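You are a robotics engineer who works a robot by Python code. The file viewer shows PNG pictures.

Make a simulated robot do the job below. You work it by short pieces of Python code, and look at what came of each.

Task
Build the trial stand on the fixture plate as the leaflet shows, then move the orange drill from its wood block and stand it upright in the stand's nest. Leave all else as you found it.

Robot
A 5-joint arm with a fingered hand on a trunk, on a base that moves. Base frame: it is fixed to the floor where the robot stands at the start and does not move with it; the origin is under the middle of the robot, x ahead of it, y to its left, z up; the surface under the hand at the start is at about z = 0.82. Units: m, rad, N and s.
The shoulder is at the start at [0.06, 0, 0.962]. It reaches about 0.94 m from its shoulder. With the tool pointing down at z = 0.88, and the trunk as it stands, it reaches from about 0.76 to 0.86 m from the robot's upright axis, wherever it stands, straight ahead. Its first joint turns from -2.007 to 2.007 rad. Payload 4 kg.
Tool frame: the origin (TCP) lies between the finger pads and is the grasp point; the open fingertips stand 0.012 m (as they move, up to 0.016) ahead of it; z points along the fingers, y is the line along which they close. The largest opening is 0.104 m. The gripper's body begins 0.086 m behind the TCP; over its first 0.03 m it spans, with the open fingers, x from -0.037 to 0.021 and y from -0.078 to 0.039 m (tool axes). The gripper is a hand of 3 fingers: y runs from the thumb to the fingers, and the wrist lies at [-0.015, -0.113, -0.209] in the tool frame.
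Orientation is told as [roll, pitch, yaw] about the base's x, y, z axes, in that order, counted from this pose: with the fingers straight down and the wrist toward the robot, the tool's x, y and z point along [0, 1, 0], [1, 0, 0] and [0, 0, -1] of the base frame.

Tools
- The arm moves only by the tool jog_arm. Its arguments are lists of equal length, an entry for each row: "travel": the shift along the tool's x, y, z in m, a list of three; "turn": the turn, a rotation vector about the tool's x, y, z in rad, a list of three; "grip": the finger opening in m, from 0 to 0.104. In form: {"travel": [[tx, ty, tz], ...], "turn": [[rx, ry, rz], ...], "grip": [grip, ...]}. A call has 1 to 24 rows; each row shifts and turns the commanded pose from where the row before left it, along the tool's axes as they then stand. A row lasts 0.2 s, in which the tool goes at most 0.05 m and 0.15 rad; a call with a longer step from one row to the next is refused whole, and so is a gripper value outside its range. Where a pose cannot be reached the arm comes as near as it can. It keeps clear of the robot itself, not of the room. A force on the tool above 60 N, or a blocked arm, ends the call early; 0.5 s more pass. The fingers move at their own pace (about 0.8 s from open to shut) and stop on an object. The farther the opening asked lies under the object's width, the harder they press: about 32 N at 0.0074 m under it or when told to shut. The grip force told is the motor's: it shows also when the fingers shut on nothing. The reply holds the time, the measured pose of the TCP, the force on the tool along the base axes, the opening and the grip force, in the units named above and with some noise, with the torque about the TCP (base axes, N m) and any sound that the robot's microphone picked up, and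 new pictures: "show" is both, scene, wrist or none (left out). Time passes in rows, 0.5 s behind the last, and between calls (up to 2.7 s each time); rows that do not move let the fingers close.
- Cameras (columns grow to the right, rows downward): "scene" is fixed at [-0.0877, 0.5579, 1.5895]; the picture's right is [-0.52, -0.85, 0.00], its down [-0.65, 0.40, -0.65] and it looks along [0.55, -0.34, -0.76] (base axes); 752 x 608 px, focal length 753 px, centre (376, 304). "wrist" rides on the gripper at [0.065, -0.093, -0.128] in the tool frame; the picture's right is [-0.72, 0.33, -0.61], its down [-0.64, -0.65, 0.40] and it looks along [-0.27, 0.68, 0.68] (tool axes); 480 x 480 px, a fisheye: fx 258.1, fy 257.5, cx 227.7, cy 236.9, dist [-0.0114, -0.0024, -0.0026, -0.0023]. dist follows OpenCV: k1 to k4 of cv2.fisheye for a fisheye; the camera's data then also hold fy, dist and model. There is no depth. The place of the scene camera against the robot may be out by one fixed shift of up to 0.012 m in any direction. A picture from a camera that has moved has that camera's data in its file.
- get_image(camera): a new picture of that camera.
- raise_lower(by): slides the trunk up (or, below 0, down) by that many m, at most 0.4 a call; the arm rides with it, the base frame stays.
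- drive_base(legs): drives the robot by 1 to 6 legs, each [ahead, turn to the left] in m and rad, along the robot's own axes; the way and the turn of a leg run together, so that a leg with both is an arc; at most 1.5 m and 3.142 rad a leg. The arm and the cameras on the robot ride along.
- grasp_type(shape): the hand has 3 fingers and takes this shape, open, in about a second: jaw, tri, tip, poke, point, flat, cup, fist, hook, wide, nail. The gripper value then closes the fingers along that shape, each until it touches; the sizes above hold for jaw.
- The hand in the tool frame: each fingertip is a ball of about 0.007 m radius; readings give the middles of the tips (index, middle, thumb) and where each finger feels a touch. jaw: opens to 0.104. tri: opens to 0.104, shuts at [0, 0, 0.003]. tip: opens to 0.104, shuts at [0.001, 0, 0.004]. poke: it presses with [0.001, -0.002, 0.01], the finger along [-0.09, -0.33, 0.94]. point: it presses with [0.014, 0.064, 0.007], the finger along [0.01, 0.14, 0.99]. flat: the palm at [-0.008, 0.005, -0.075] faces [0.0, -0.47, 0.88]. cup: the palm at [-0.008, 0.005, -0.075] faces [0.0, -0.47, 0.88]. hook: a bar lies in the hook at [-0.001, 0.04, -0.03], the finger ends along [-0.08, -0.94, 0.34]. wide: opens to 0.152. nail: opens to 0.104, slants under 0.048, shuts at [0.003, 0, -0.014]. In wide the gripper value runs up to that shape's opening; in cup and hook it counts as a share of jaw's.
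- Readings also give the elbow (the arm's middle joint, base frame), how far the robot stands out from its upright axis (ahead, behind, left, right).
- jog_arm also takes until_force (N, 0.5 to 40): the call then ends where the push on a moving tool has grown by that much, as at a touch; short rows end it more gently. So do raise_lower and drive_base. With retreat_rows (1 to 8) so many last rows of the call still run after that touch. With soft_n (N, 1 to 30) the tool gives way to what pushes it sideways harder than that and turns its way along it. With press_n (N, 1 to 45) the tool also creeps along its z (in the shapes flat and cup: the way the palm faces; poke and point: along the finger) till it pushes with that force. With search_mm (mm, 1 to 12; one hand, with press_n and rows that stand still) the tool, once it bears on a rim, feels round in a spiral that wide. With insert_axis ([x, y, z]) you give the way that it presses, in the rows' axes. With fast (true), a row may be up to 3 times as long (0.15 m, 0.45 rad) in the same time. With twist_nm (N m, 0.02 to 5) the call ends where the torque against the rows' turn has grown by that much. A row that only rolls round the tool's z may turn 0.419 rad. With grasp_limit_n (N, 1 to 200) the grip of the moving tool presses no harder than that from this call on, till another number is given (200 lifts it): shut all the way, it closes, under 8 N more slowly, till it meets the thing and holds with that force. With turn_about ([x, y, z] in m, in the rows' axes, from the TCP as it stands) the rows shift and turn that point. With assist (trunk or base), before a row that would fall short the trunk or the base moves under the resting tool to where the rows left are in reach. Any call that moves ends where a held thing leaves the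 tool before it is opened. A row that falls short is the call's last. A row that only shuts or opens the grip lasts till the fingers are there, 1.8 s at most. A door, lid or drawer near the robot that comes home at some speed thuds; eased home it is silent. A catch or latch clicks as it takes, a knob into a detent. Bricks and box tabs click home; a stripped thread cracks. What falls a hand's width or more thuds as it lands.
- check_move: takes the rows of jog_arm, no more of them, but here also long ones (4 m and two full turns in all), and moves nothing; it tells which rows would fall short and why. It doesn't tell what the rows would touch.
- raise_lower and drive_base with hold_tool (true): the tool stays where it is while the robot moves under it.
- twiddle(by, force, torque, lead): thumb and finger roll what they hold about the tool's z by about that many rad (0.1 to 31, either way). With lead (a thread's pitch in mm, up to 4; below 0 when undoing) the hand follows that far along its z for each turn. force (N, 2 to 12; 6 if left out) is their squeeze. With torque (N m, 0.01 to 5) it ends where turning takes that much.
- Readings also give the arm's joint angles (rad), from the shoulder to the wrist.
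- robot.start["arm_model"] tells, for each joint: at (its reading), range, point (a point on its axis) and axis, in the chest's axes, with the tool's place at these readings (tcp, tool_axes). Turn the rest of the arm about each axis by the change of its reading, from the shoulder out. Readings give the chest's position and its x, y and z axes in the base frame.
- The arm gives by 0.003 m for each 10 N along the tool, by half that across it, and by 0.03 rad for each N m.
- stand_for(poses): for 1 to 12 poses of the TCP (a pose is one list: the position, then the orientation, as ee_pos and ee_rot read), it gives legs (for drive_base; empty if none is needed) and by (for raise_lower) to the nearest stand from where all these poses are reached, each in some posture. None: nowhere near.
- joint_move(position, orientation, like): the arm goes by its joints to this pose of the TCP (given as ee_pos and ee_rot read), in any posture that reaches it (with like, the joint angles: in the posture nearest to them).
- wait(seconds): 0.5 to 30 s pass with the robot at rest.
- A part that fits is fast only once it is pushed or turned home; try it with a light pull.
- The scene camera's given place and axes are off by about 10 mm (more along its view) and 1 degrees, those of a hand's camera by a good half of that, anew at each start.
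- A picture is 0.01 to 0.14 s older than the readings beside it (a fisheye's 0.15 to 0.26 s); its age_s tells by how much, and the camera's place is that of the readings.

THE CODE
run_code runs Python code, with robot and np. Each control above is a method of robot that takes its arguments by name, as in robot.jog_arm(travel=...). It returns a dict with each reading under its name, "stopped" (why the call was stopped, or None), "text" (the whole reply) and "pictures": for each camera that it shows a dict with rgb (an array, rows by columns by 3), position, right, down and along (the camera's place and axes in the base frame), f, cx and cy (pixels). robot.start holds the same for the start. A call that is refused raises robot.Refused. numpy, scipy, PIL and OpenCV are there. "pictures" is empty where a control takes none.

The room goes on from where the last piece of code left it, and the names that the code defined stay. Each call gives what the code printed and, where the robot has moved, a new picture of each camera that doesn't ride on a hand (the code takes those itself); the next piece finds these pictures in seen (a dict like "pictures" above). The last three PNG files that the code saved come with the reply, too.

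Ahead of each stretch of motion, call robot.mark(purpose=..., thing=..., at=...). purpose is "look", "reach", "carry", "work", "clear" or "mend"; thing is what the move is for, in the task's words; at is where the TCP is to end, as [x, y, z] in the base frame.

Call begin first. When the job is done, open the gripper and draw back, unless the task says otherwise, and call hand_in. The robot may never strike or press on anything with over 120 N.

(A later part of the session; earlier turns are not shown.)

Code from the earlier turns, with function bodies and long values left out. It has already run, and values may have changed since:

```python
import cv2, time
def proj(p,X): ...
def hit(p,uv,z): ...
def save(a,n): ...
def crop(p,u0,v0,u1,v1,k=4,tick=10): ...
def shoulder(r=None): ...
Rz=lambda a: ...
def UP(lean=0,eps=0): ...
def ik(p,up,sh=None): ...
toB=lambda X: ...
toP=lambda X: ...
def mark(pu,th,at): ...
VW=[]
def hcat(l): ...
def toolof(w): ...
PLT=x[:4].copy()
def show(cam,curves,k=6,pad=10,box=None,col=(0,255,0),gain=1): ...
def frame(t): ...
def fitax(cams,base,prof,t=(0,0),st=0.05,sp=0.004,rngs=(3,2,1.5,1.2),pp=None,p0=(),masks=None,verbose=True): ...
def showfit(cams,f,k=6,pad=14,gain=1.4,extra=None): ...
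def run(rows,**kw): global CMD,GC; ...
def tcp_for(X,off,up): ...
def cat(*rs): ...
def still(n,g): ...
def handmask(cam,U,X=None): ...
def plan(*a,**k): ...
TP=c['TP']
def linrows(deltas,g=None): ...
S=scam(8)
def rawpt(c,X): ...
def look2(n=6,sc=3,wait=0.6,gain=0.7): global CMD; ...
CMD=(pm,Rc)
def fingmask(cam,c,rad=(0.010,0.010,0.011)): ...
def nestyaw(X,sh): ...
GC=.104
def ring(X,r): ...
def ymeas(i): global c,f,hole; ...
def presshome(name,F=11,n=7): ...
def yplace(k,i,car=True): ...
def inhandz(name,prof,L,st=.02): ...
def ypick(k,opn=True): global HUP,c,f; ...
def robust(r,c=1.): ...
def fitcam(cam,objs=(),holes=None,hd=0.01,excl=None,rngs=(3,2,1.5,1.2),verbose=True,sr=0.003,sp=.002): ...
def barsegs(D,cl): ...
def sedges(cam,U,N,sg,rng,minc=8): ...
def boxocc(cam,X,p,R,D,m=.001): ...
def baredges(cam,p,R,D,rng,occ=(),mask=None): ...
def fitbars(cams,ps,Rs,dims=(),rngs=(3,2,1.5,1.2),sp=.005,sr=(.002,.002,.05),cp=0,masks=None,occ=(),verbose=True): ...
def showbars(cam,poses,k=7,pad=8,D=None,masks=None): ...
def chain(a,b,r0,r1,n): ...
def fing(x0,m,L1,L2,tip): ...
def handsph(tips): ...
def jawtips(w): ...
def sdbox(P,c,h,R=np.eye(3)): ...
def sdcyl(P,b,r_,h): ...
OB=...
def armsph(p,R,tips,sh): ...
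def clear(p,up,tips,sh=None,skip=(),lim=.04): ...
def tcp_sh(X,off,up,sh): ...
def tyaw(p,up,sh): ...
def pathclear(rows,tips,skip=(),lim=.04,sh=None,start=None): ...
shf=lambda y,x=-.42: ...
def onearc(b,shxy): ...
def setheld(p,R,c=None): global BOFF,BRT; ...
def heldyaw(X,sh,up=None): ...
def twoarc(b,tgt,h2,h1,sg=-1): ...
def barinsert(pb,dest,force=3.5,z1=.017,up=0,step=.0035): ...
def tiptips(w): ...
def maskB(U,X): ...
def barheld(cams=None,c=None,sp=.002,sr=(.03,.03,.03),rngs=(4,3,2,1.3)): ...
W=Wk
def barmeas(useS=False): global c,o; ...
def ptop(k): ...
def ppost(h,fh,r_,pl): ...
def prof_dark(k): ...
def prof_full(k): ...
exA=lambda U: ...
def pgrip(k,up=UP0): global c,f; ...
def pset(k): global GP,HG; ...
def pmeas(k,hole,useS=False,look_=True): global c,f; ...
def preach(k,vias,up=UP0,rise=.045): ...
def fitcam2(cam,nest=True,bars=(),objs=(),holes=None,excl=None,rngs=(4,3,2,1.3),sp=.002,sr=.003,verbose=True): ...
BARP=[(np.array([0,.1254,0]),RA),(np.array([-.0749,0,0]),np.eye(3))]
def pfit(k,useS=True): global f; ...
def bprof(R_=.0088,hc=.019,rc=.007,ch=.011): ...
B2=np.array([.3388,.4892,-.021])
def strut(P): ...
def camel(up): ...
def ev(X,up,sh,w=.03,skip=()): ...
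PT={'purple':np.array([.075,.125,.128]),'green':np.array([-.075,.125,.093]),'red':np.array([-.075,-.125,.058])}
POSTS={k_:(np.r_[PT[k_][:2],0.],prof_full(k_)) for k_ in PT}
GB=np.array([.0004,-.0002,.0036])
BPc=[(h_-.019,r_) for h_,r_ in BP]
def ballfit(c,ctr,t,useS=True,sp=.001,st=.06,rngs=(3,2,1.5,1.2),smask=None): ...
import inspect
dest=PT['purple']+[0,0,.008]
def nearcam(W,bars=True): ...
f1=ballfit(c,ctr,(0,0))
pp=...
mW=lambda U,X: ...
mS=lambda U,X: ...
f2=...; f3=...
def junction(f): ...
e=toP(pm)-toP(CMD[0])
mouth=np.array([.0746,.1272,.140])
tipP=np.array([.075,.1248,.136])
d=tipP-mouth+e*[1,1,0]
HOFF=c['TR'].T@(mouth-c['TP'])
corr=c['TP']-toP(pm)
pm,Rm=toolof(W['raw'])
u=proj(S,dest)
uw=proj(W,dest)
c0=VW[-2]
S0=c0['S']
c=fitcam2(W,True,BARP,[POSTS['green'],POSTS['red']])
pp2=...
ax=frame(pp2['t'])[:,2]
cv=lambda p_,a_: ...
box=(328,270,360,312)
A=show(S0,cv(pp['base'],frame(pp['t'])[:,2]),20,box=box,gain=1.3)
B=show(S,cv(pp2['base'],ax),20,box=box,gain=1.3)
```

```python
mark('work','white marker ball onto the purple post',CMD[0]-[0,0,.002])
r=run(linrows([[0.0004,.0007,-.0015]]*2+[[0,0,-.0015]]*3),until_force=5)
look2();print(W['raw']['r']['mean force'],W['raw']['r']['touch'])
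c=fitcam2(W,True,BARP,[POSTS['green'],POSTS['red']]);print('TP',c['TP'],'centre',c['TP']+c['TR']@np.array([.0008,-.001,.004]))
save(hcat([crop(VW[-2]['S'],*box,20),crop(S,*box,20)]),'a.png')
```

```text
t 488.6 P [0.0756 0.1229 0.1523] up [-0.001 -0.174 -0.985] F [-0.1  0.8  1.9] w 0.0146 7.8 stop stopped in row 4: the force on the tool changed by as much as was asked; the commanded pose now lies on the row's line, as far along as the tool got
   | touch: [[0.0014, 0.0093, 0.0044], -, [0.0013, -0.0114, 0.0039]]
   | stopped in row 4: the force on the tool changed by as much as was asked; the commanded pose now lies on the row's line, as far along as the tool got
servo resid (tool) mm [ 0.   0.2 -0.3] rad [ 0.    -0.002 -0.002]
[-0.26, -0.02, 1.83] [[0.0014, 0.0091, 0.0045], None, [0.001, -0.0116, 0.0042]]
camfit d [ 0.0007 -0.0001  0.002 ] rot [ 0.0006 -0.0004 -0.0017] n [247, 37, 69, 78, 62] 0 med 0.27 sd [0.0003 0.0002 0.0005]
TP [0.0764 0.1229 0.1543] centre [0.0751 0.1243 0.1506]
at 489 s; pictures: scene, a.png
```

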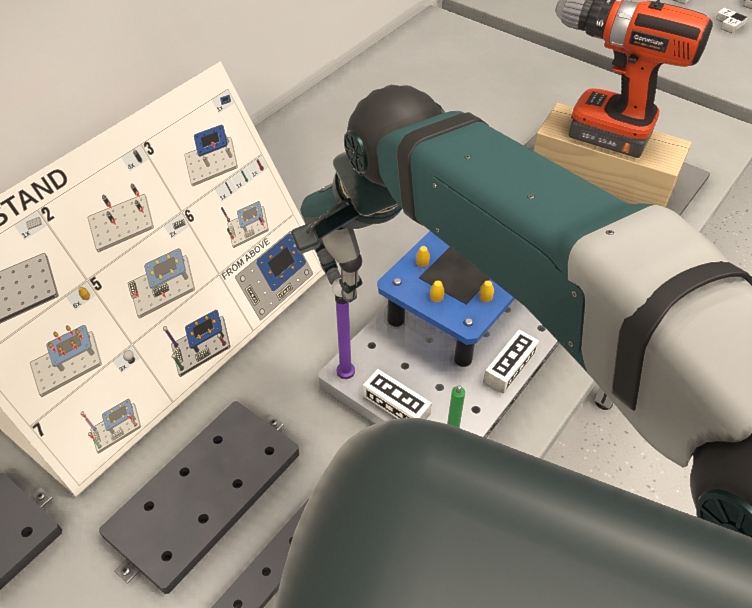

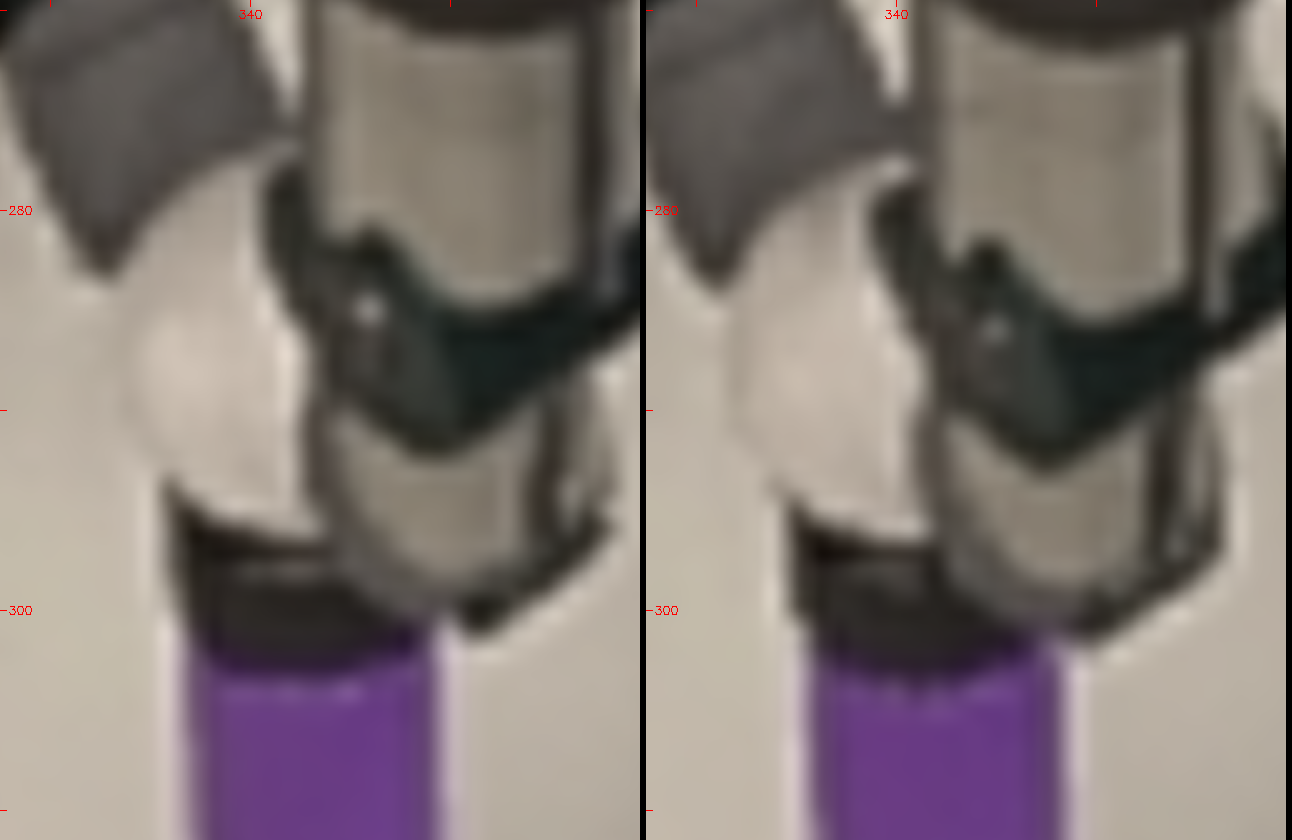

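```python
BC={k:PT[k]+[0,0,.0226] for k in PT}
OB['ballP']=lambda P:np.linalg.norm(P-BC['purple'],axis=1)-.0105
sh=shoulder();X2=B2+[0,0,.0205]
for le in(-5,-10,-15,-20,-30):
    for ep in(0,-6,-10,-14,-18):
        print(le,ep,ev(X2,UP(le,ep),sh,.034),ev(BC['red'],UP(le,ep),sh,.03,skip=('red',)))
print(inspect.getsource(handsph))
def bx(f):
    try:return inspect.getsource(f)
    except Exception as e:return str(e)
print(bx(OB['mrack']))
```

```text
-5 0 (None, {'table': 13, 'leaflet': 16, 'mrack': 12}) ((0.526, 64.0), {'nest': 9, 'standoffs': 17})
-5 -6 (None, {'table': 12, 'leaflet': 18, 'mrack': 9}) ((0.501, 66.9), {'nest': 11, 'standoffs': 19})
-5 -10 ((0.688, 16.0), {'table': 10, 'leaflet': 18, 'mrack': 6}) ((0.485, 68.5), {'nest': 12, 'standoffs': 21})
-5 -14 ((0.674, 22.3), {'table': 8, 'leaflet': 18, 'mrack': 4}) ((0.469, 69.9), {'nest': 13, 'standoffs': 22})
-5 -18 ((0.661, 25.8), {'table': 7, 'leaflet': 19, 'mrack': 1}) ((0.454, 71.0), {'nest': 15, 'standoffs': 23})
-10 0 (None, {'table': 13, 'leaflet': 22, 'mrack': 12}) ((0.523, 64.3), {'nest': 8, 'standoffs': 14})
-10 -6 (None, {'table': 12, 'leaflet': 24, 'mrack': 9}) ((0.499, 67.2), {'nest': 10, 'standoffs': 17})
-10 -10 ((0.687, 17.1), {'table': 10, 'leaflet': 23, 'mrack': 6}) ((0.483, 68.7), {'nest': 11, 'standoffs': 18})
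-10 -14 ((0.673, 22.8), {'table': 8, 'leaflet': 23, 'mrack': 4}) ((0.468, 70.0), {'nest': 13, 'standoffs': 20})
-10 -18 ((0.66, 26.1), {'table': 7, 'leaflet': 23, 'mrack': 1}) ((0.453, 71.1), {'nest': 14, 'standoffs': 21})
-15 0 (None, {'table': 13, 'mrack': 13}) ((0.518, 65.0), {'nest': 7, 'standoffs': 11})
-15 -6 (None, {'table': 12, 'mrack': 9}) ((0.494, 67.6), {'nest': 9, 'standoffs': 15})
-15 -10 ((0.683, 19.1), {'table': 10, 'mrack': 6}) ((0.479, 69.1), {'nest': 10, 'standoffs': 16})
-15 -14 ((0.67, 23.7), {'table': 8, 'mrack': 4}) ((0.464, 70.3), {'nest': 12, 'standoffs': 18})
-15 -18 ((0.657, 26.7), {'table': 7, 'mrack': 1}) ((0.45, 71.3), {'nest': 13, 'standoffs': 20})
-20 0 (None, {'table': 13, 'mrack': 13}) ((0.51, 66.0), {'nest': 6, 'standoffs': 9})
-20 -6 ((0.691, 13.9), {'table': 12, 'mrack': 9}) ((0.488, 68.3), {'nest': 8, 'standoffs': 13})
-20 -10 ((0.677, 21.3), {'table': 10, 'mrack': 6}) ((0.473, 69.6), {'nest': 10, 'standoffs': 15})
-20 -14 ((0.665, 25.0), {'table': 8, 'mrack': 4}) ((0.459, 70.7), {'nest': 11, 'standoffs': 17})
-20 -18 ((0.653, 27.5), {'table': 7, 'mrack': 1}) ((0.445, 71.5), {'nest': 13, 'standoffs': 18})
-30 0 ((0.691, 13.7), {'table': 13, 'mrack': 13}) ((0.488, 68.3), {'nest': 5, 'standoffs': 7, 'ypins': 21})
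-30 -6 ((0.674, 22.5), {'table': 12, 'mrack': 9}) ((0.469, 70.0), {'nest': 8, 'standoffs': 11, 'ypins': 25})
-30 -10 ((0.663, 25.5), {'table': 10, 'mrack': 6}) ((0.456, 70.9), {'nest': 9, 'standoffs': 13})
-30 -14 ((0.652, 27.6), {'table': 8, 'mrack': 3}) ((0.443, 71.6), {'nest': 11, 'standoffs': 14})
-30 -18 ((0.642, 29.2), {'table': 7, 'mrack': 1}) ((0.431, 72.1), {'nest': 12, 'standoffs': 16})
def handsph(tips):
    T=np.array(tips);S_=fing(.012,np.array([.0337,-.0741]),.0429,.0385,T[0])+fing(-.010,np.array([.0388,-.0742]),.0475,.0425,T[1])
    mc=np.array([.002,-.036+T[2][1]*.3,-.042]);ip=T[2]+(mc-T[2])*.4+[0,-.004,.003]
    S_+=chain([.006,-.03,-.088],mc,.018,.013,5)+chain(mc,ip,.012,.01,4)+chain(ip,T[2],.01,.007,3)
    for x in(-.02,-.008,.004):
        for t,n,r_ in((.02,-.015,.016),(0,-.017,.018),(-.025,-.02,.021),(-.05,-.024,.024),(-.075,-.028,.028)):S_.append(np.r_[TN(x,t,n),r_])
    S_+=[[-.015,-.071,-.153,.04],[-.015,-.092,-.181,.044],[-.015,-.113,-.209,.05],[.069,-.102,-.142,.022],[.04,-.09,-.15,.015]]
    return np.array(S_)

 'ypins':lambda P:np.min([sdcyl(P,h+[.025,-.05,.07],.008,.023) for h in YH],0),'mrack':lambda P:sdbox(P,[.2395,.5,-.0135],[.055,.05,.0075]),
at 489 s; pictures: none, as the robot has not moved
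```

```python
up2=UP(-20,-10);g=tcp_for(X2+[0,0,.035],GB,up2);p=CMD[0];u0=CMD[1].T@[0,0,1]
GCsave=GC;GC=.034
wps=[p+[0,0,.035],toB([.085,.2,.21]),toB([.17,.44,.15]),g+[0,0,.03]+Rz(PLT[3])@[-.03,0,0],g]
rows=plan(wps,ups=[u0,u0,up2,up2,up2],vs=[.08,.2,.22,.2,.08],acc=.4,blend=[.012,.05,.08,.03,0]);GC=GCsave
rows=cat(still(1,.034),rows)
pc=pathclear(rows,tiptips,skip=('ballP',));print(len(rows['grip']),pc,pathclear({k:v[1:] for k,v in rows.items()},tiptips).get('ballP'))
t=robot.check_move(**{k:q[:24] for k,q in rows.items()})['text'];print(t)
if 'every row' in t and min(v[0] for v in pc.values())>10 and len(rows['grip'])<=24:
    mark('clear','white marker ball on the purple post',p+[0,0,.035]);run({k:v[:1] for k,v in rows.items()})
    mark('reach','second white marker ball',g-[0,0,.035]);run({k:v[1:] for k,v in rows.items()});look2()
    save(cv2.resize(W['rgb'],None,fx=2,fy=2,interpolation=cv2.INTER_CUBIC),'w.png')
```

```text
20 {'purple': (12, 12, 0), 'leaflet': (38, 37, 15), 'mrack': (37, 37, 19)} (7, 12, 0)
every row is in reach
fingertips at the last pose, as now bent (base frame): [[0.514, 0.763, 0.881], [0.488, 0.749, 0.94], [0.496, 0.739, 0.877]]
t 490.4 P [0.0767 0.1226 0.1534] up [-0.001 -0.173 -0.985] F [-0.3  1.   0.2] w 0.033 0.1 stop None
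   | mean force: [-0.21, 0.23, 0.67]
t 494.7 P [0.3383 0.4899 0.0378] up [-0.339  0.175 -0.924] F [-1.1 -0.8 -0.1] w 0.0326 0.0 stop None
servo resid (tool) mm [1.1 1.3 1. ] rad [-0.002 -0.002 -0.002]
at 495 s; pictures: scene, w.png
```

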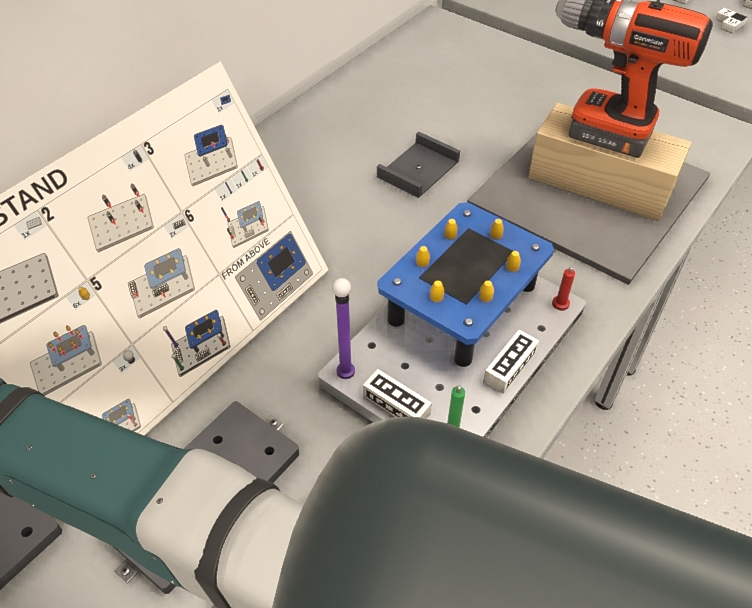

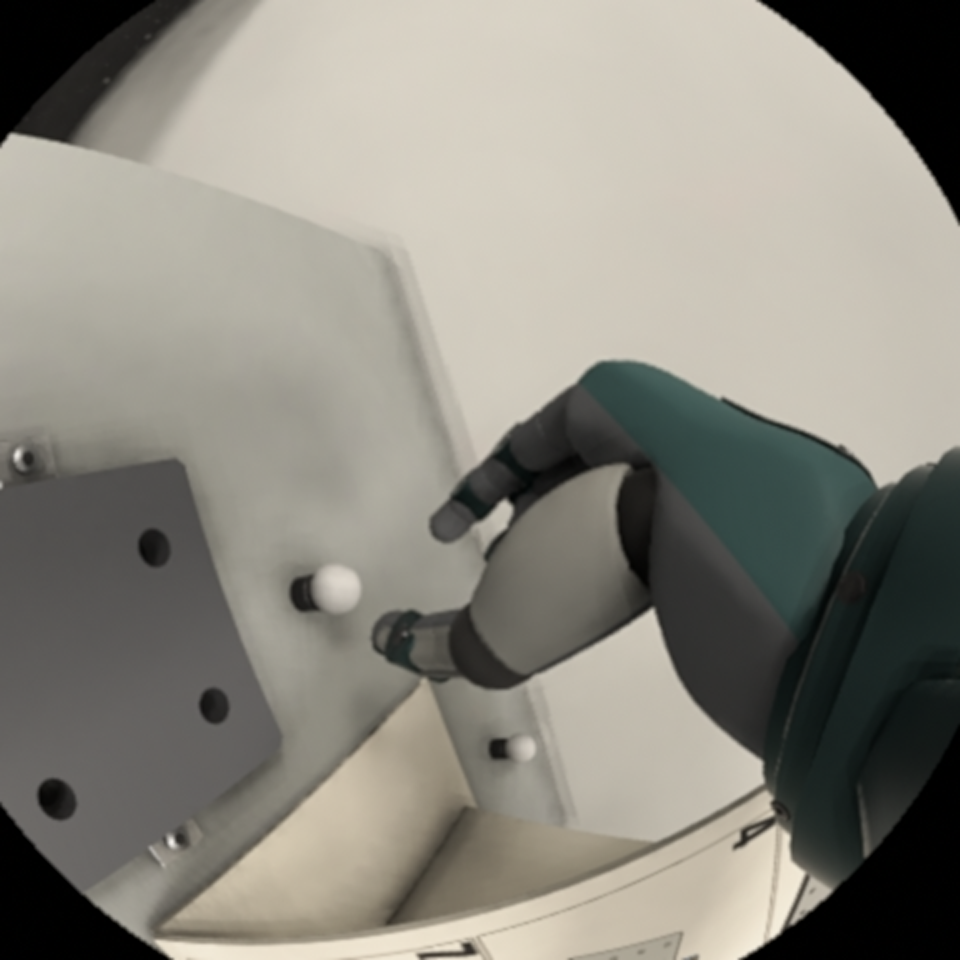

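```python
def bprof(R=.0097,L=.0215,rc=.0069):
    a0=np.arcsin(rc/R);P=[(-L,rc),(-R*np.cos(a0),rc)]
    for a in np.linspace(a0,np.pi-.03,14)[1:]:P.append((-R*np.cos(a),R*np.sin(a)))
    return P
# seated ball in the scene picture
fs=fitax([S],BC['purple'],bprof(),t=(0,0),st=.003,sp=.0005,pp=lambda R:bprof(R),p0=[.0097],masks=[lambda U,X:X[:,2]>.132])
# standing ball: foot on the table
def sprof(R,L,rc):return [(h+L,r) for h,r in bprof(R,L,rc)]
W2b=W
f2=fitax([W],B2,sprof(.0097,.0215,.0069),st=.002,sp=.01,rngs=(6,4,2,1.5,1.2),pp=None)
for z in(-.021,-.023):
    b0=hit(W,proj(W,f2['base']),z);b0=np.ravel(b0)
    f2b=fitax([W],b0,None,st=.002,sp=.0003,pp=sprof,p0=[.0097,.0215,.0069])
save(hcat([showfit([S],fs,k=14,pad=6),showfit([W],f2b,k=14,pad=6)]),'a.png')
b3=np.ravel(hit(W,(249,374.5),-.022));print(b3)
f3=fitax([W],b3,sprof(*f2b['p']),st=.002,sp=.01,rngs=(3,2,1.5,1.2));save(showfit([W],f3,k=14,pad=6),'b.png')
```

```text
code197:2: RuntimeWarning: invalid value encountered in arcsin
  a0=np.arcsin(rc/R);P=[(-L,rc),(-R*np.cos(a0),rc)]
fit [0.0748 0.1244 0.1507] tilt [-0.001 -0.001] bias [-0.03] [0.0089] n [66] med px 0.10 sd [0.0003 0.0003 0.0005 0.0035 0.0034]
fit [ 0.3544  0.4884 -0.0405] tilt [0. 0.] bias [0.41] [] n [75] med px 0.11 sd [0.0032 0.0007 0.0028 0.002  0.002 ]
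fit [ 0.335   0.4928 -0.0208] tilt [-0.    -0.001] bias [-0.01] [0.0093 0.0183 0.007 ] n [75] med px 0.15 sd [0.0004 0.0001 0.0004 0.002  0.004 ]
fit [ 0.337   0.4923 -0.0228] tilt [-0.    -0.001] bias [-0.] [0.0093 0.0186 0.0071] n [77] med px 0.15 sd [0.0004 0.0001 0.0004 0.002  0.0028]
[ 0.4487  0.3375 -0.022 ]
fit [ 0.4381  0.3455 -0.0194] tilt [-0. -0.] bias [-0.03] [] n [70] med px 0.12 sd [0.0029 0.0021 0.0015 0.002  0.002 ]
at 495 s; pictures: a.png, b.png
```

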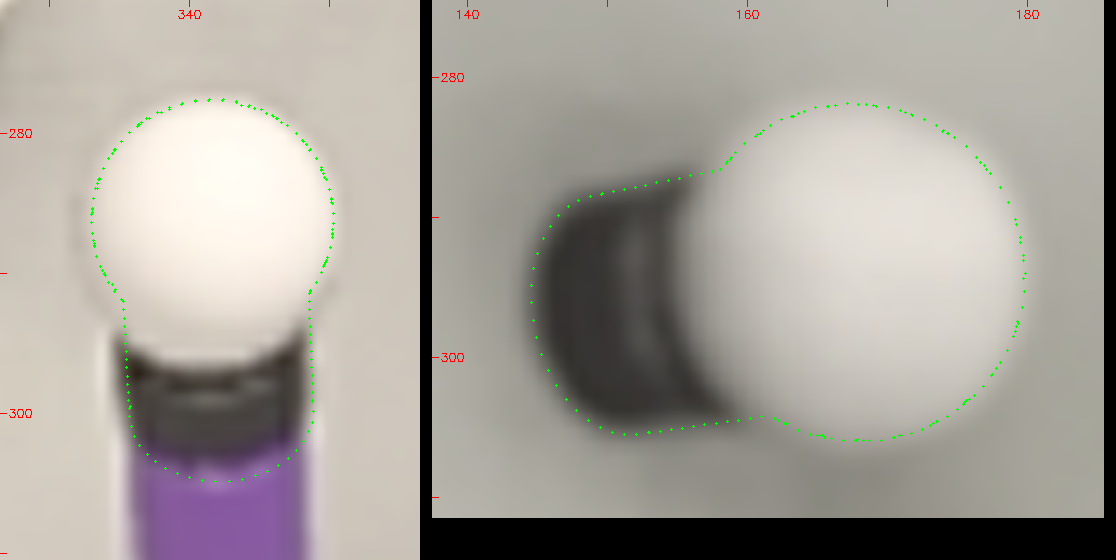

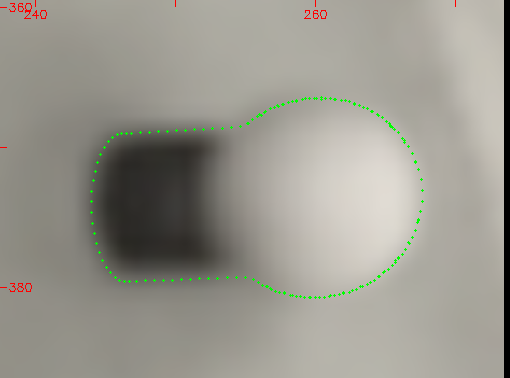

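```python
X2=np.array([.336,.4925,-.022+.0188]);B3raw=f3['base']
g=tcp_for(rawpt(W,X2),GB,up2);print(toP(g),ik(g,up2))
rows=plan([g*np.array([1,1,0])+np.array([0,0,1])*(.55*CMD[0][2]+.45*g[2]),g],ups=up2,v=.06,blend=.008);print(pathclear(rows,tiptips))
mark('reach','second white marker ball',g);run(rows,until_force=4);look2()
fq=fitax([W],X2,BPc,st=.002,sp=.004,rngs=(5,3,2,1.5),masks=[lambda U,X:handmask(W,U)])
print('centre in tool',W['TR'].T@(fq['base']-W['TP']));save(showfit([W],fq,k=10,pad=22),'a.png')
```

```text
[0.3352 0.493  0.0003] {'D': np.float64(0.675), 'upper': np.float64(20.4), 'ok': True}
{'table': (7, 37, 3), 'mrack': (2, 34, 3), 'leaflet': (36, 42, 3)}
t 497.1 P [0.3342 0.492  0.0006] up [-0.336  0.176 -0.925] F [-1.  -0.5 -0.4] w 0.0326 0.1 stop None
servo resid (tool) mm [ 0.   0.  -0.3] rad [-0.002  0.001  0.002]
fit [ 0.3368  0.4916 -0.0036] tilt [-0.    -0.001] bias [0.05] [] n [56] med px 0.14 sd [0.0012 0.0003 0.0008 0.002  0.0028]
centre in tool [0.0002 0.0011 0.0051]
at 498 s; pictures: scene, a.png
```

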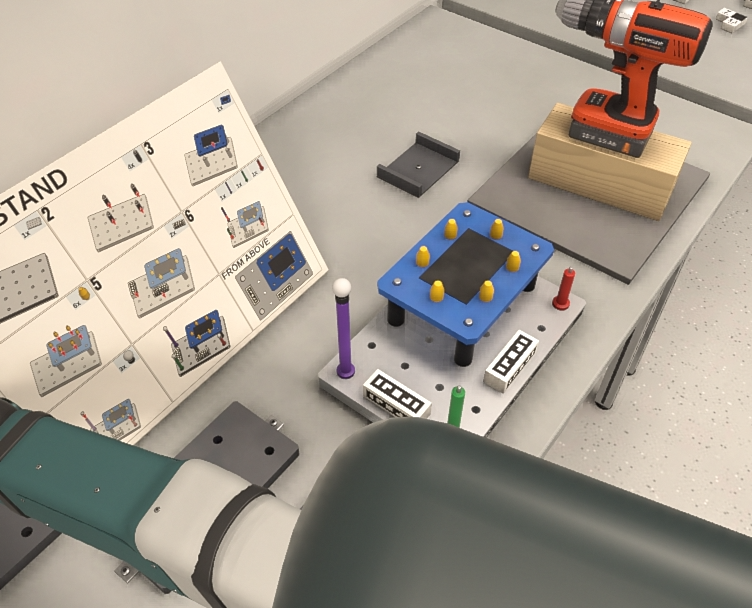

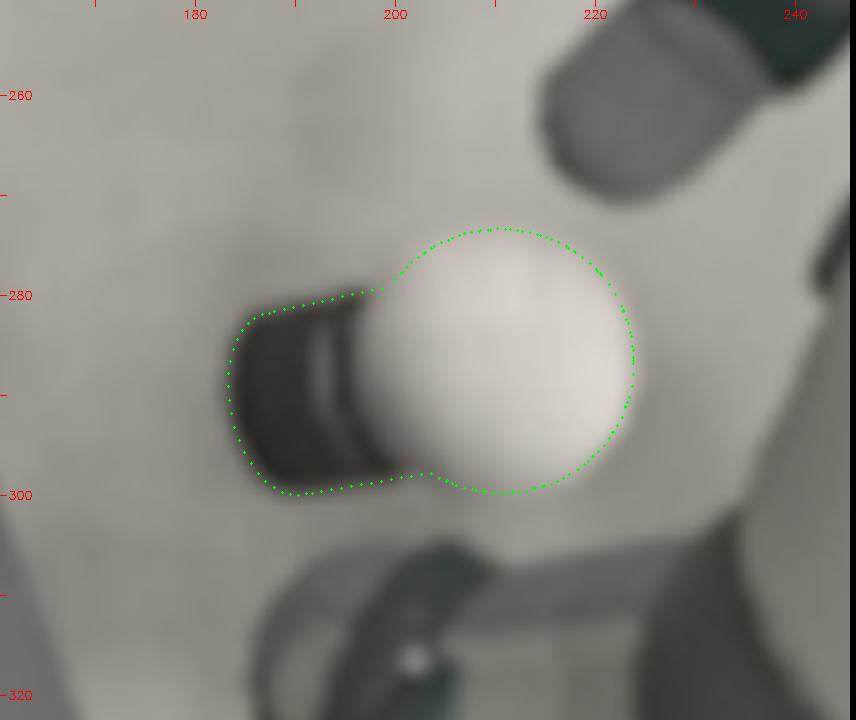

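```python
r=run(cat(still(1,.023),still(1,0.0)),grasp_limit_n=8);print(r['fingertips']);look2()
fq2=ballfit(W,W['TP']+W['TR']@GB,(0,0),useS=False,st=.03);save(showfit([W],fq2,k=10,pad=18),'a.png')
PT2={k:PT[k]+[0,0,.002] for k in PT};BC={k:PT2[k]+[0,0,.019] for k in PT}
HOFF=np.array([.0008,-.001,.004])-.019*up2
g=tcp_for(PT2['red']+[0,0,.008+.004],HOFF,up2);p=CMD[0];u0=CMD[1].T@[0,0,1]
wps=[p+[0,0,.012],p+[0,0,.05]+Rz(PLT[3])@[-.015,0,0],toB([.16,.44,.13]),toB([-.06,.22,.19]),toB([-.10,-.06,.17]),g+[0,0,.035],g]
rows=plan(wps,ups=[u0,u0]+[up2]*5,vs=[.03,.09,.2,.22,.22,.15,.05],acc=.3,blend=[.002,.02,.08,.1,.05,.02,0])
print(len(rows['grip']),pathclear(rows,tiptips(.017)),ik(g,up2),toP(g))
print(robot.check_move(**{k:q[:24] for k,q in rows.items()})['text'])
```

```text
t 499.8 P [0.3345 0.4921 0.0012] up [-0.336  0.176 -0.925] F [0.1 0.4 0.1] w 0.0176 8.0 stop None
   | mean force: [-0.04, -0.08, 0.34]
   | touch: [[0.0004, 0.0087, 0.0036], -, [-0.0003, -0.0098, 0.0043]]
[[-0.0002, 0.0135, 0.0042], [-0.0088, -0.0045, -0.051], [-0.0002, -0.0158, 0.0012]]
servo resid (tool) mm [ 0.   0.2 -0.3] rad [-0.002  0.     0.002]
fit [ 0.3343  0.4915 -0.0028] tilt [0.007 0.003] bias [0.04] [] n [27] med px 0.07 sd [0.0013 0.0003 0.0008 0.0294 0.013 ]
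centre in tool [ 0.0009 -0.0011  0.0038] axis in tool [-0.337  0.184 -0.924] mouth [ 0.3342  0.4915 -0.0218]
28 {'table': (13, 37, 0), 'leaflet': (36, 42, 0), 'mrack': (9, 34, 0), 'nest': (21, 12, 27), 'standoffs': (25, 11, 27), 'red': (17, 37, 27)} {'D': np.float64(0.477), 'upper': np.float64(67.5), 'ok': True} [-0.0745 -0.1246  0.0951]
every row is in reach
fingertips at the last pose, as now bent (base frame): [[0.332, 0.046, 0.987], [0.305, 0.06, 1.041], [0.302, 0.049, 0.983]]
at 500 s; pictures: scene, a.png
```

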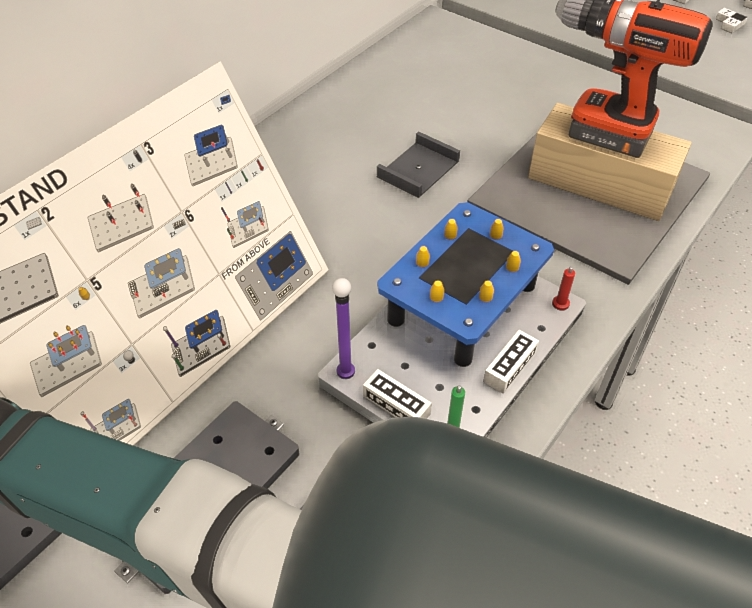

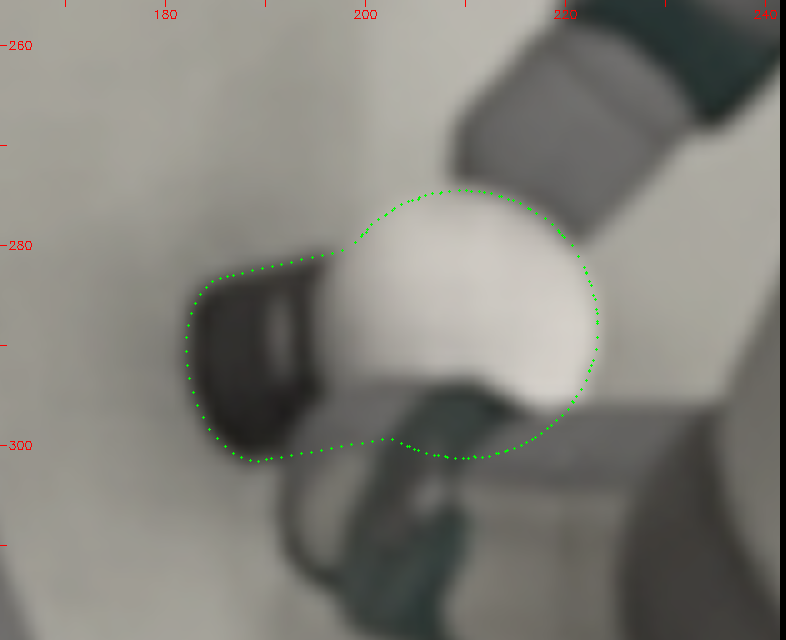

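```python
mark('carry','second white marker ball onto the red post',g-[0,0,.012])
r=run(rows);look2()
c=fitcam2(W,True,BARP,[POSTS['green'],POSTS['purple']]);print('TP',c['TP'])
save(cv2.resize(W['rgb'],None,fx=2,fy=2,interpolation=cv2.INTER_CUBIC),'w.png')
f1=ballfit(c,c['TP']+c['TR']@fq2['ct'],(0,0),sp=.0006)
pp=fitax([c,S],POSTS['red'][0],POSTS['red'][1],sp=.0004,st=.02,masks=[lambda U,X:handmask(c,U)&(X[:,2]<.055),lambda U,X:(X[:,2]<.052)&fingmask(S,c)(U,X)])
print('post tip',pp['base']+frame(pp['t'])[:,2]*.068)
save(showfit([c,S],f1,k=10),'a.png');save(showfit([c,S],pp,k=10),'b.png')
```

```text
t 506.9 P [-0.0743 -0.1254  0.0964] up [-0.34   0.176 -0.924] F [-0.5  0.4 -0.6] w 0.0181 7.9 stop None
   | touch: [[-0.0002, 0.0102, 0.0039], -, [0.0, -0.0097, 0.0038]]
servo resid (tool) mm [-0.7  1.1 -1.7] rad [-0.003 -0.003 -0.002]
camfit d [ 0.0002 -0.0004  0.0005] rot [-0.0005  0.0028 -0.0015] n [262, 0, 30] 0 med 0.21 sd [0.0002 0.0002 0.0003]
TP [-0.0742 -0.1256  0.0972]
fit [-0.0746 -0.1259  0.0935] tilt [0.018 0.037] bias [ 0.09 -0.01] [] n [26, 28] med px 0.14 sd [0.0003 0.0005 0.0003 0.0177 0.0313]
centre in tool [ 0.0008 -0.0009  0.0036] axis in tool [-0.303  0.173 -0.937] mouth [-0.075  -0.1266  0.0745]
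fit [-0.0746 -0.1247 -0.0001] tilt [ 0.006 -0.018] bias [-0.33 -0.25] [] n [79, 54] med px 0.09 sd [0.0001 0.0004 0.0004 0.0074 0.0221]
post tip [-0.0742 -0.1259  0.0679]
at 508 s; pictures: scene, w.png, a.png, b.png
```

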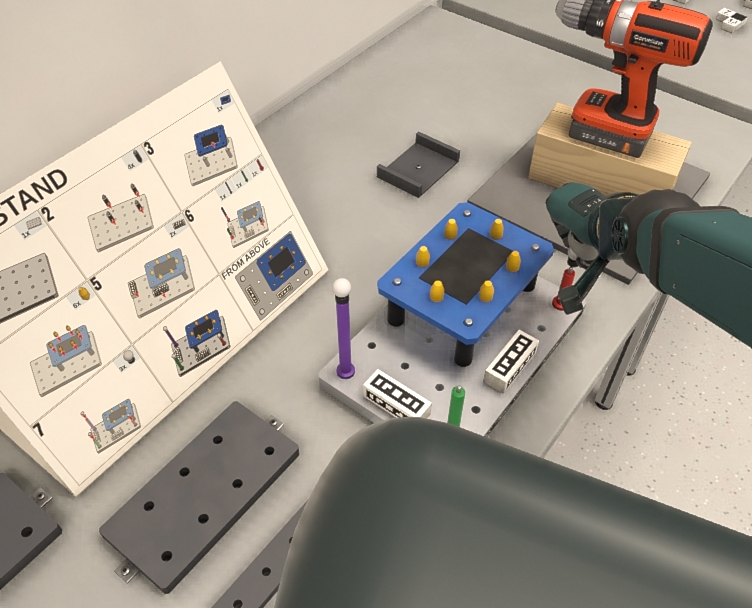

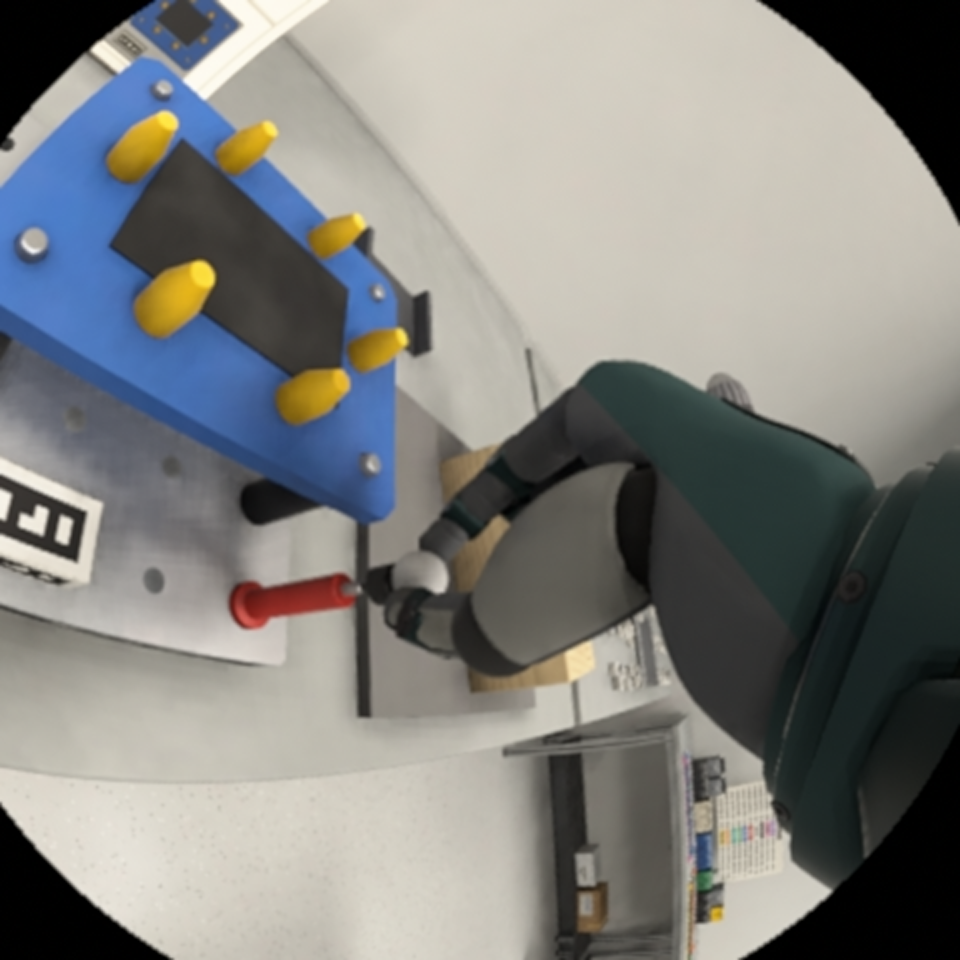

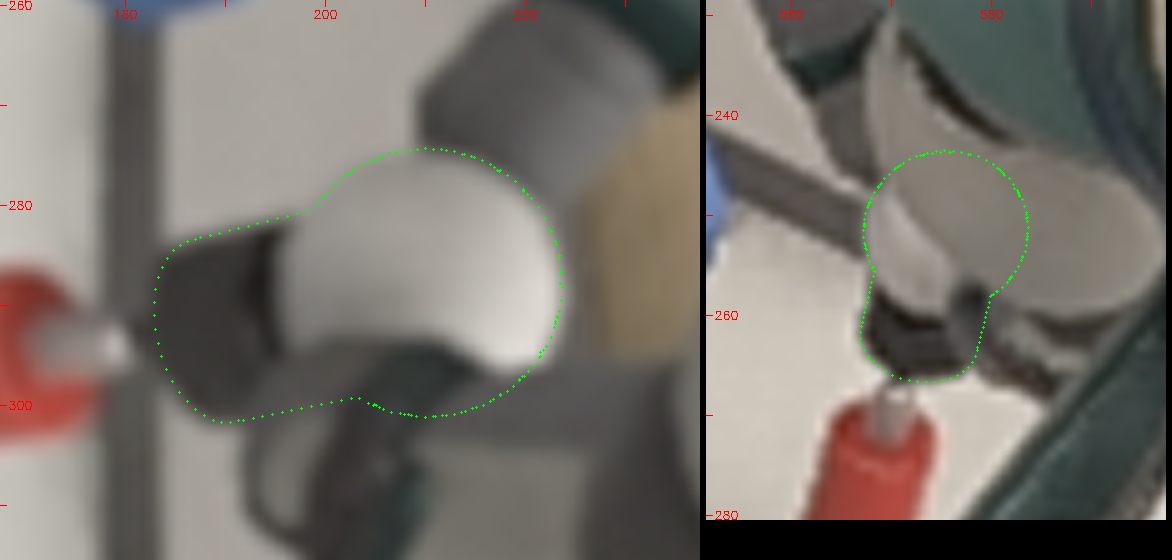

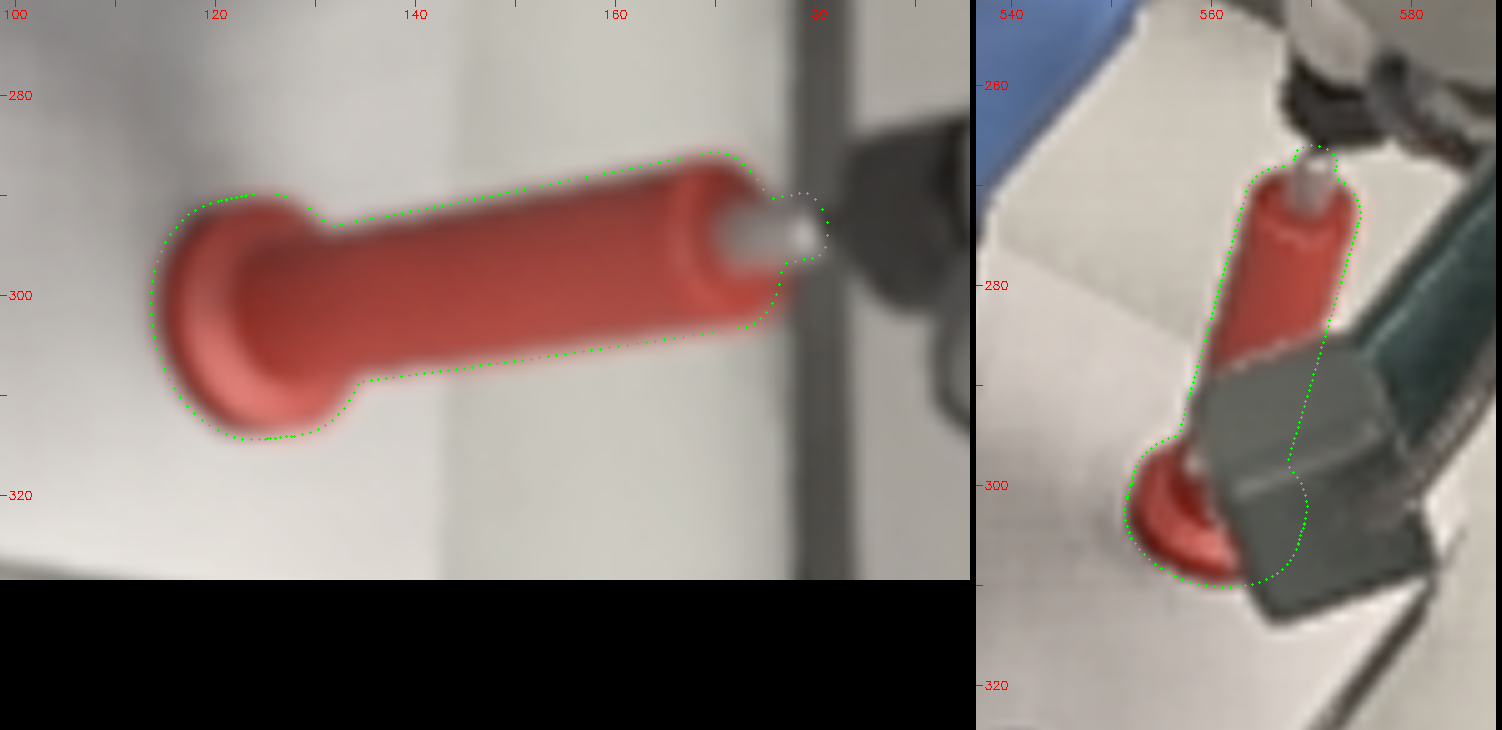

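```python
def seatball(c,mouth,tip,name,F=4.5):
    global HOFF
    pm,Rm=toolof(c['raw']);e=toP(pm)-toP(CMD[0]);d=tip-mouth+e*[1,1,0];print('shift',d[:2])
    HOFF=c['TR'].T@(mouth-c['TP']);corr=c['TP']-toP(pm);h=mouth[2]-tip[2];D=h+.008+.004
    mark('work',name,CMD[0]-[0,0,h+.008]);z1=max(0,min(.003,h-.003));n=int(np.ceil((D-z1)/.003))
    r=run(linrows([[d[0],d[1],-z1]]+[[0,0,-(D-z1)/n]]*n),until_force=F)
    look2();pm,Rm=toolof(W['raw']);print('mouth',toP(pm+Rm@HOFF)+corr,W['raw']['r']['mean force'])
    u=proj(S,tip);uw=proj(W,tip)
    save(hcat([crop(W,uw[0]-35,uw[1]-35,uw[0]+45,uw[1]+35,10),crop(S,u[0]-25,u[1]-35,u[0]+30,u[1]+35,10)]),'s.png');return r
r=seatball(c,np.array([-.0749,-.126,.0745]),np.array([-.0744,-.125,.068]),'second white marker ball onto the red post')
```

```text
shift [0.0004 0.0009]
t 508.8 P [-0.074  -0.1251  0.0918] up [-0.339  0.176 -0.924] F [-0.1  0.4  1.2] w 0.0183 7.9 stop stopped in row 4: the force on the tool changed by as much as was asked; the commanded pose now lies on the row's line, as far along as the tool got
   | touch: [[0.0001, 0.0099, 0.0031], -, [0.0008, -0.01, 0.004]]
   | stopped in row 4: the force on the tool changed by as much as was asked; the commanded pose now lies on the row's line, as far along as the tool got
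servo resid (tool) mm [-1.   1.2 -0.8] rad [-0.004 -0.002 -0.003]
mouth [-0.0745 -0.1258  0.0695] [0.19, -0.16, 1.87]
at 509 s; pictures: scene, s.png
```

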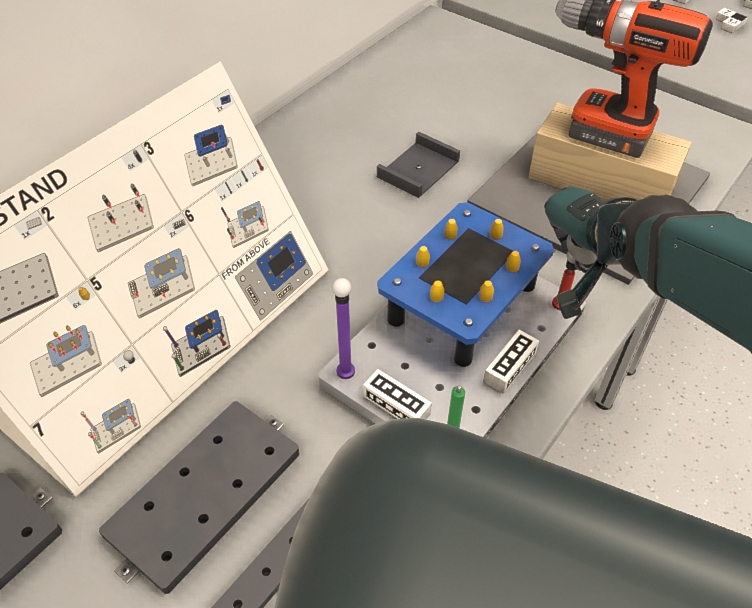

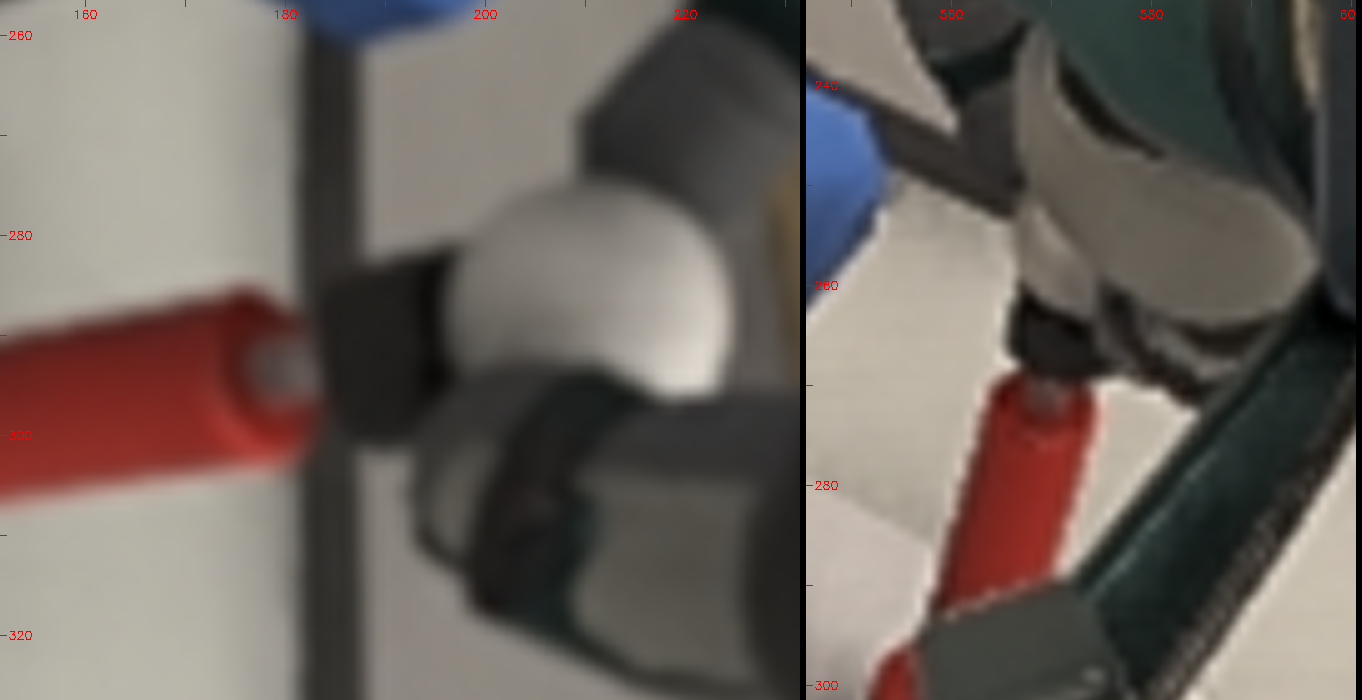

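```python
cA=c;SA=cA['S'];cB=fitcam2(W,True,BARP,[POSTS['green'],POSTS['purple']]);print(cB['TP'])
def pprof(H):return [(0,.011),(.004,.011),(.00401,.0069),(H-.001,.0069),(H,.006),(H+.00001,.0025),(H+.009,.0025),(H+.010,.0017)]
pA=fitax([cA,SA],POSTS['red'][0],None,sp=.0004,st=.02,pp=pprof,p0=[.06],masks=[lambda U,X:handmask(cA,U)&(X[:,2]<.0605),lambda U,X:(X[:,2]<.0605)&((U[:,1]<283)|(U[:,0]<556))])
pB=fitax([cB,S],POSTS['red'][0],None,sp=.0004,st=.02,pp=pprof,p0=[.06],masks=[lambda U,X:handmask(cB,U)&(X[:,2]<.0605)&(U[:,0]<181),lambda U,X:(X[:,2]<.0605)&((U[:,1]<287)|(U[:,0]<556))&(U[:,1]>269)])
fB=fitax([cB,S],cB['TP']+cB['TR']@np.array([.0006,-.001,.0036]),BPc,st=.06,sp=.0006,masks=[lambda U,X:((U[:,1]<292)|(U[:,0]<191))&~((U[:,0]<186)&(U[:,1]>0)&(abs(U[:,1]-292)<0)),lambda U,X:(U[:,0]<572)&(U[:,1]>253)]);aB=frame(fB['t'])[:,2]
print('mouth',fB['base']-.019*aB,'tipA',pA['base']+frame(pA['t'])[:,2]*.07,'tipB',pB['base']+frame(pB['t'])[:,2]*.07)
rg=lambda f,h,r:(ring(np.zeros(3),r)+[0,0,h])@frame(f['t']).T+f['base']
save(hcat([show(cA,[rg(pA,.06,.0069),rg(pA,.06,.0025),rg(pA,.07,.0025)],24,box=(160,280,190,308),gain=1.5),show(SA,[rg(pA,.06,.0069),rg(pA,.06,.0025),rg(pA,.07,.0025)],24,box=(560,258,582,282),gain=1.5)]),'a.png')
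cu=[rg(pB,.06,.0069),rg(pB,.06,.0025),rg(pB,.07,.0025),rg(fB,-.019,.0069),rg(fB,-.019,.003)]
save(hcat([show(cB,cu,24,box=(168,278,205,308),gain=1.8),show(S,cu,24,box=(560,255,582,282),gain=1.8)]),'b.png')
```

```text
camfit d [-0.0001  0.0008  0.0003] rot [-0.0012  0.0022 -0.0018] n [260, 0, 30] 0 med 0.22 sd [0.0002 0.0002 0.0003]
[-0.0741 -0.1243  0.0921]
fit [-0.0745 -0.1248 -0.    ] tilt [ 0.001 -0.007] bias [-0.33 -0.27] [0.0596] n [94, 49] med px 0.11 sd [0.0001 0.0003 0.0003 0.005  0.0152]
fit [-0.0745 -0.1249  0.    ] tilt [-0.001  0.002] bias [-0.35 -0.28] [0.0594] n [90, 50] med px 0.10 sd [0.0001 0.0003 0.0003 0.005  0.0152]
fit [-0.0748 -0.1248  0.0886] tilt [-0.003  0.039] bias [0.22 0.04] [] n [47, 21] med px 0.14 sd [0.0002 0.0005 0.0003 0.0142 0.0289]
mouth [-0.0747 -0.1255  0.0696] tipA [-0.0745 -0.1253  0.07  ] tipB [-0.0745 -0.1248  0.07  ]
at 509 s; pictures: a.png, b.png
```

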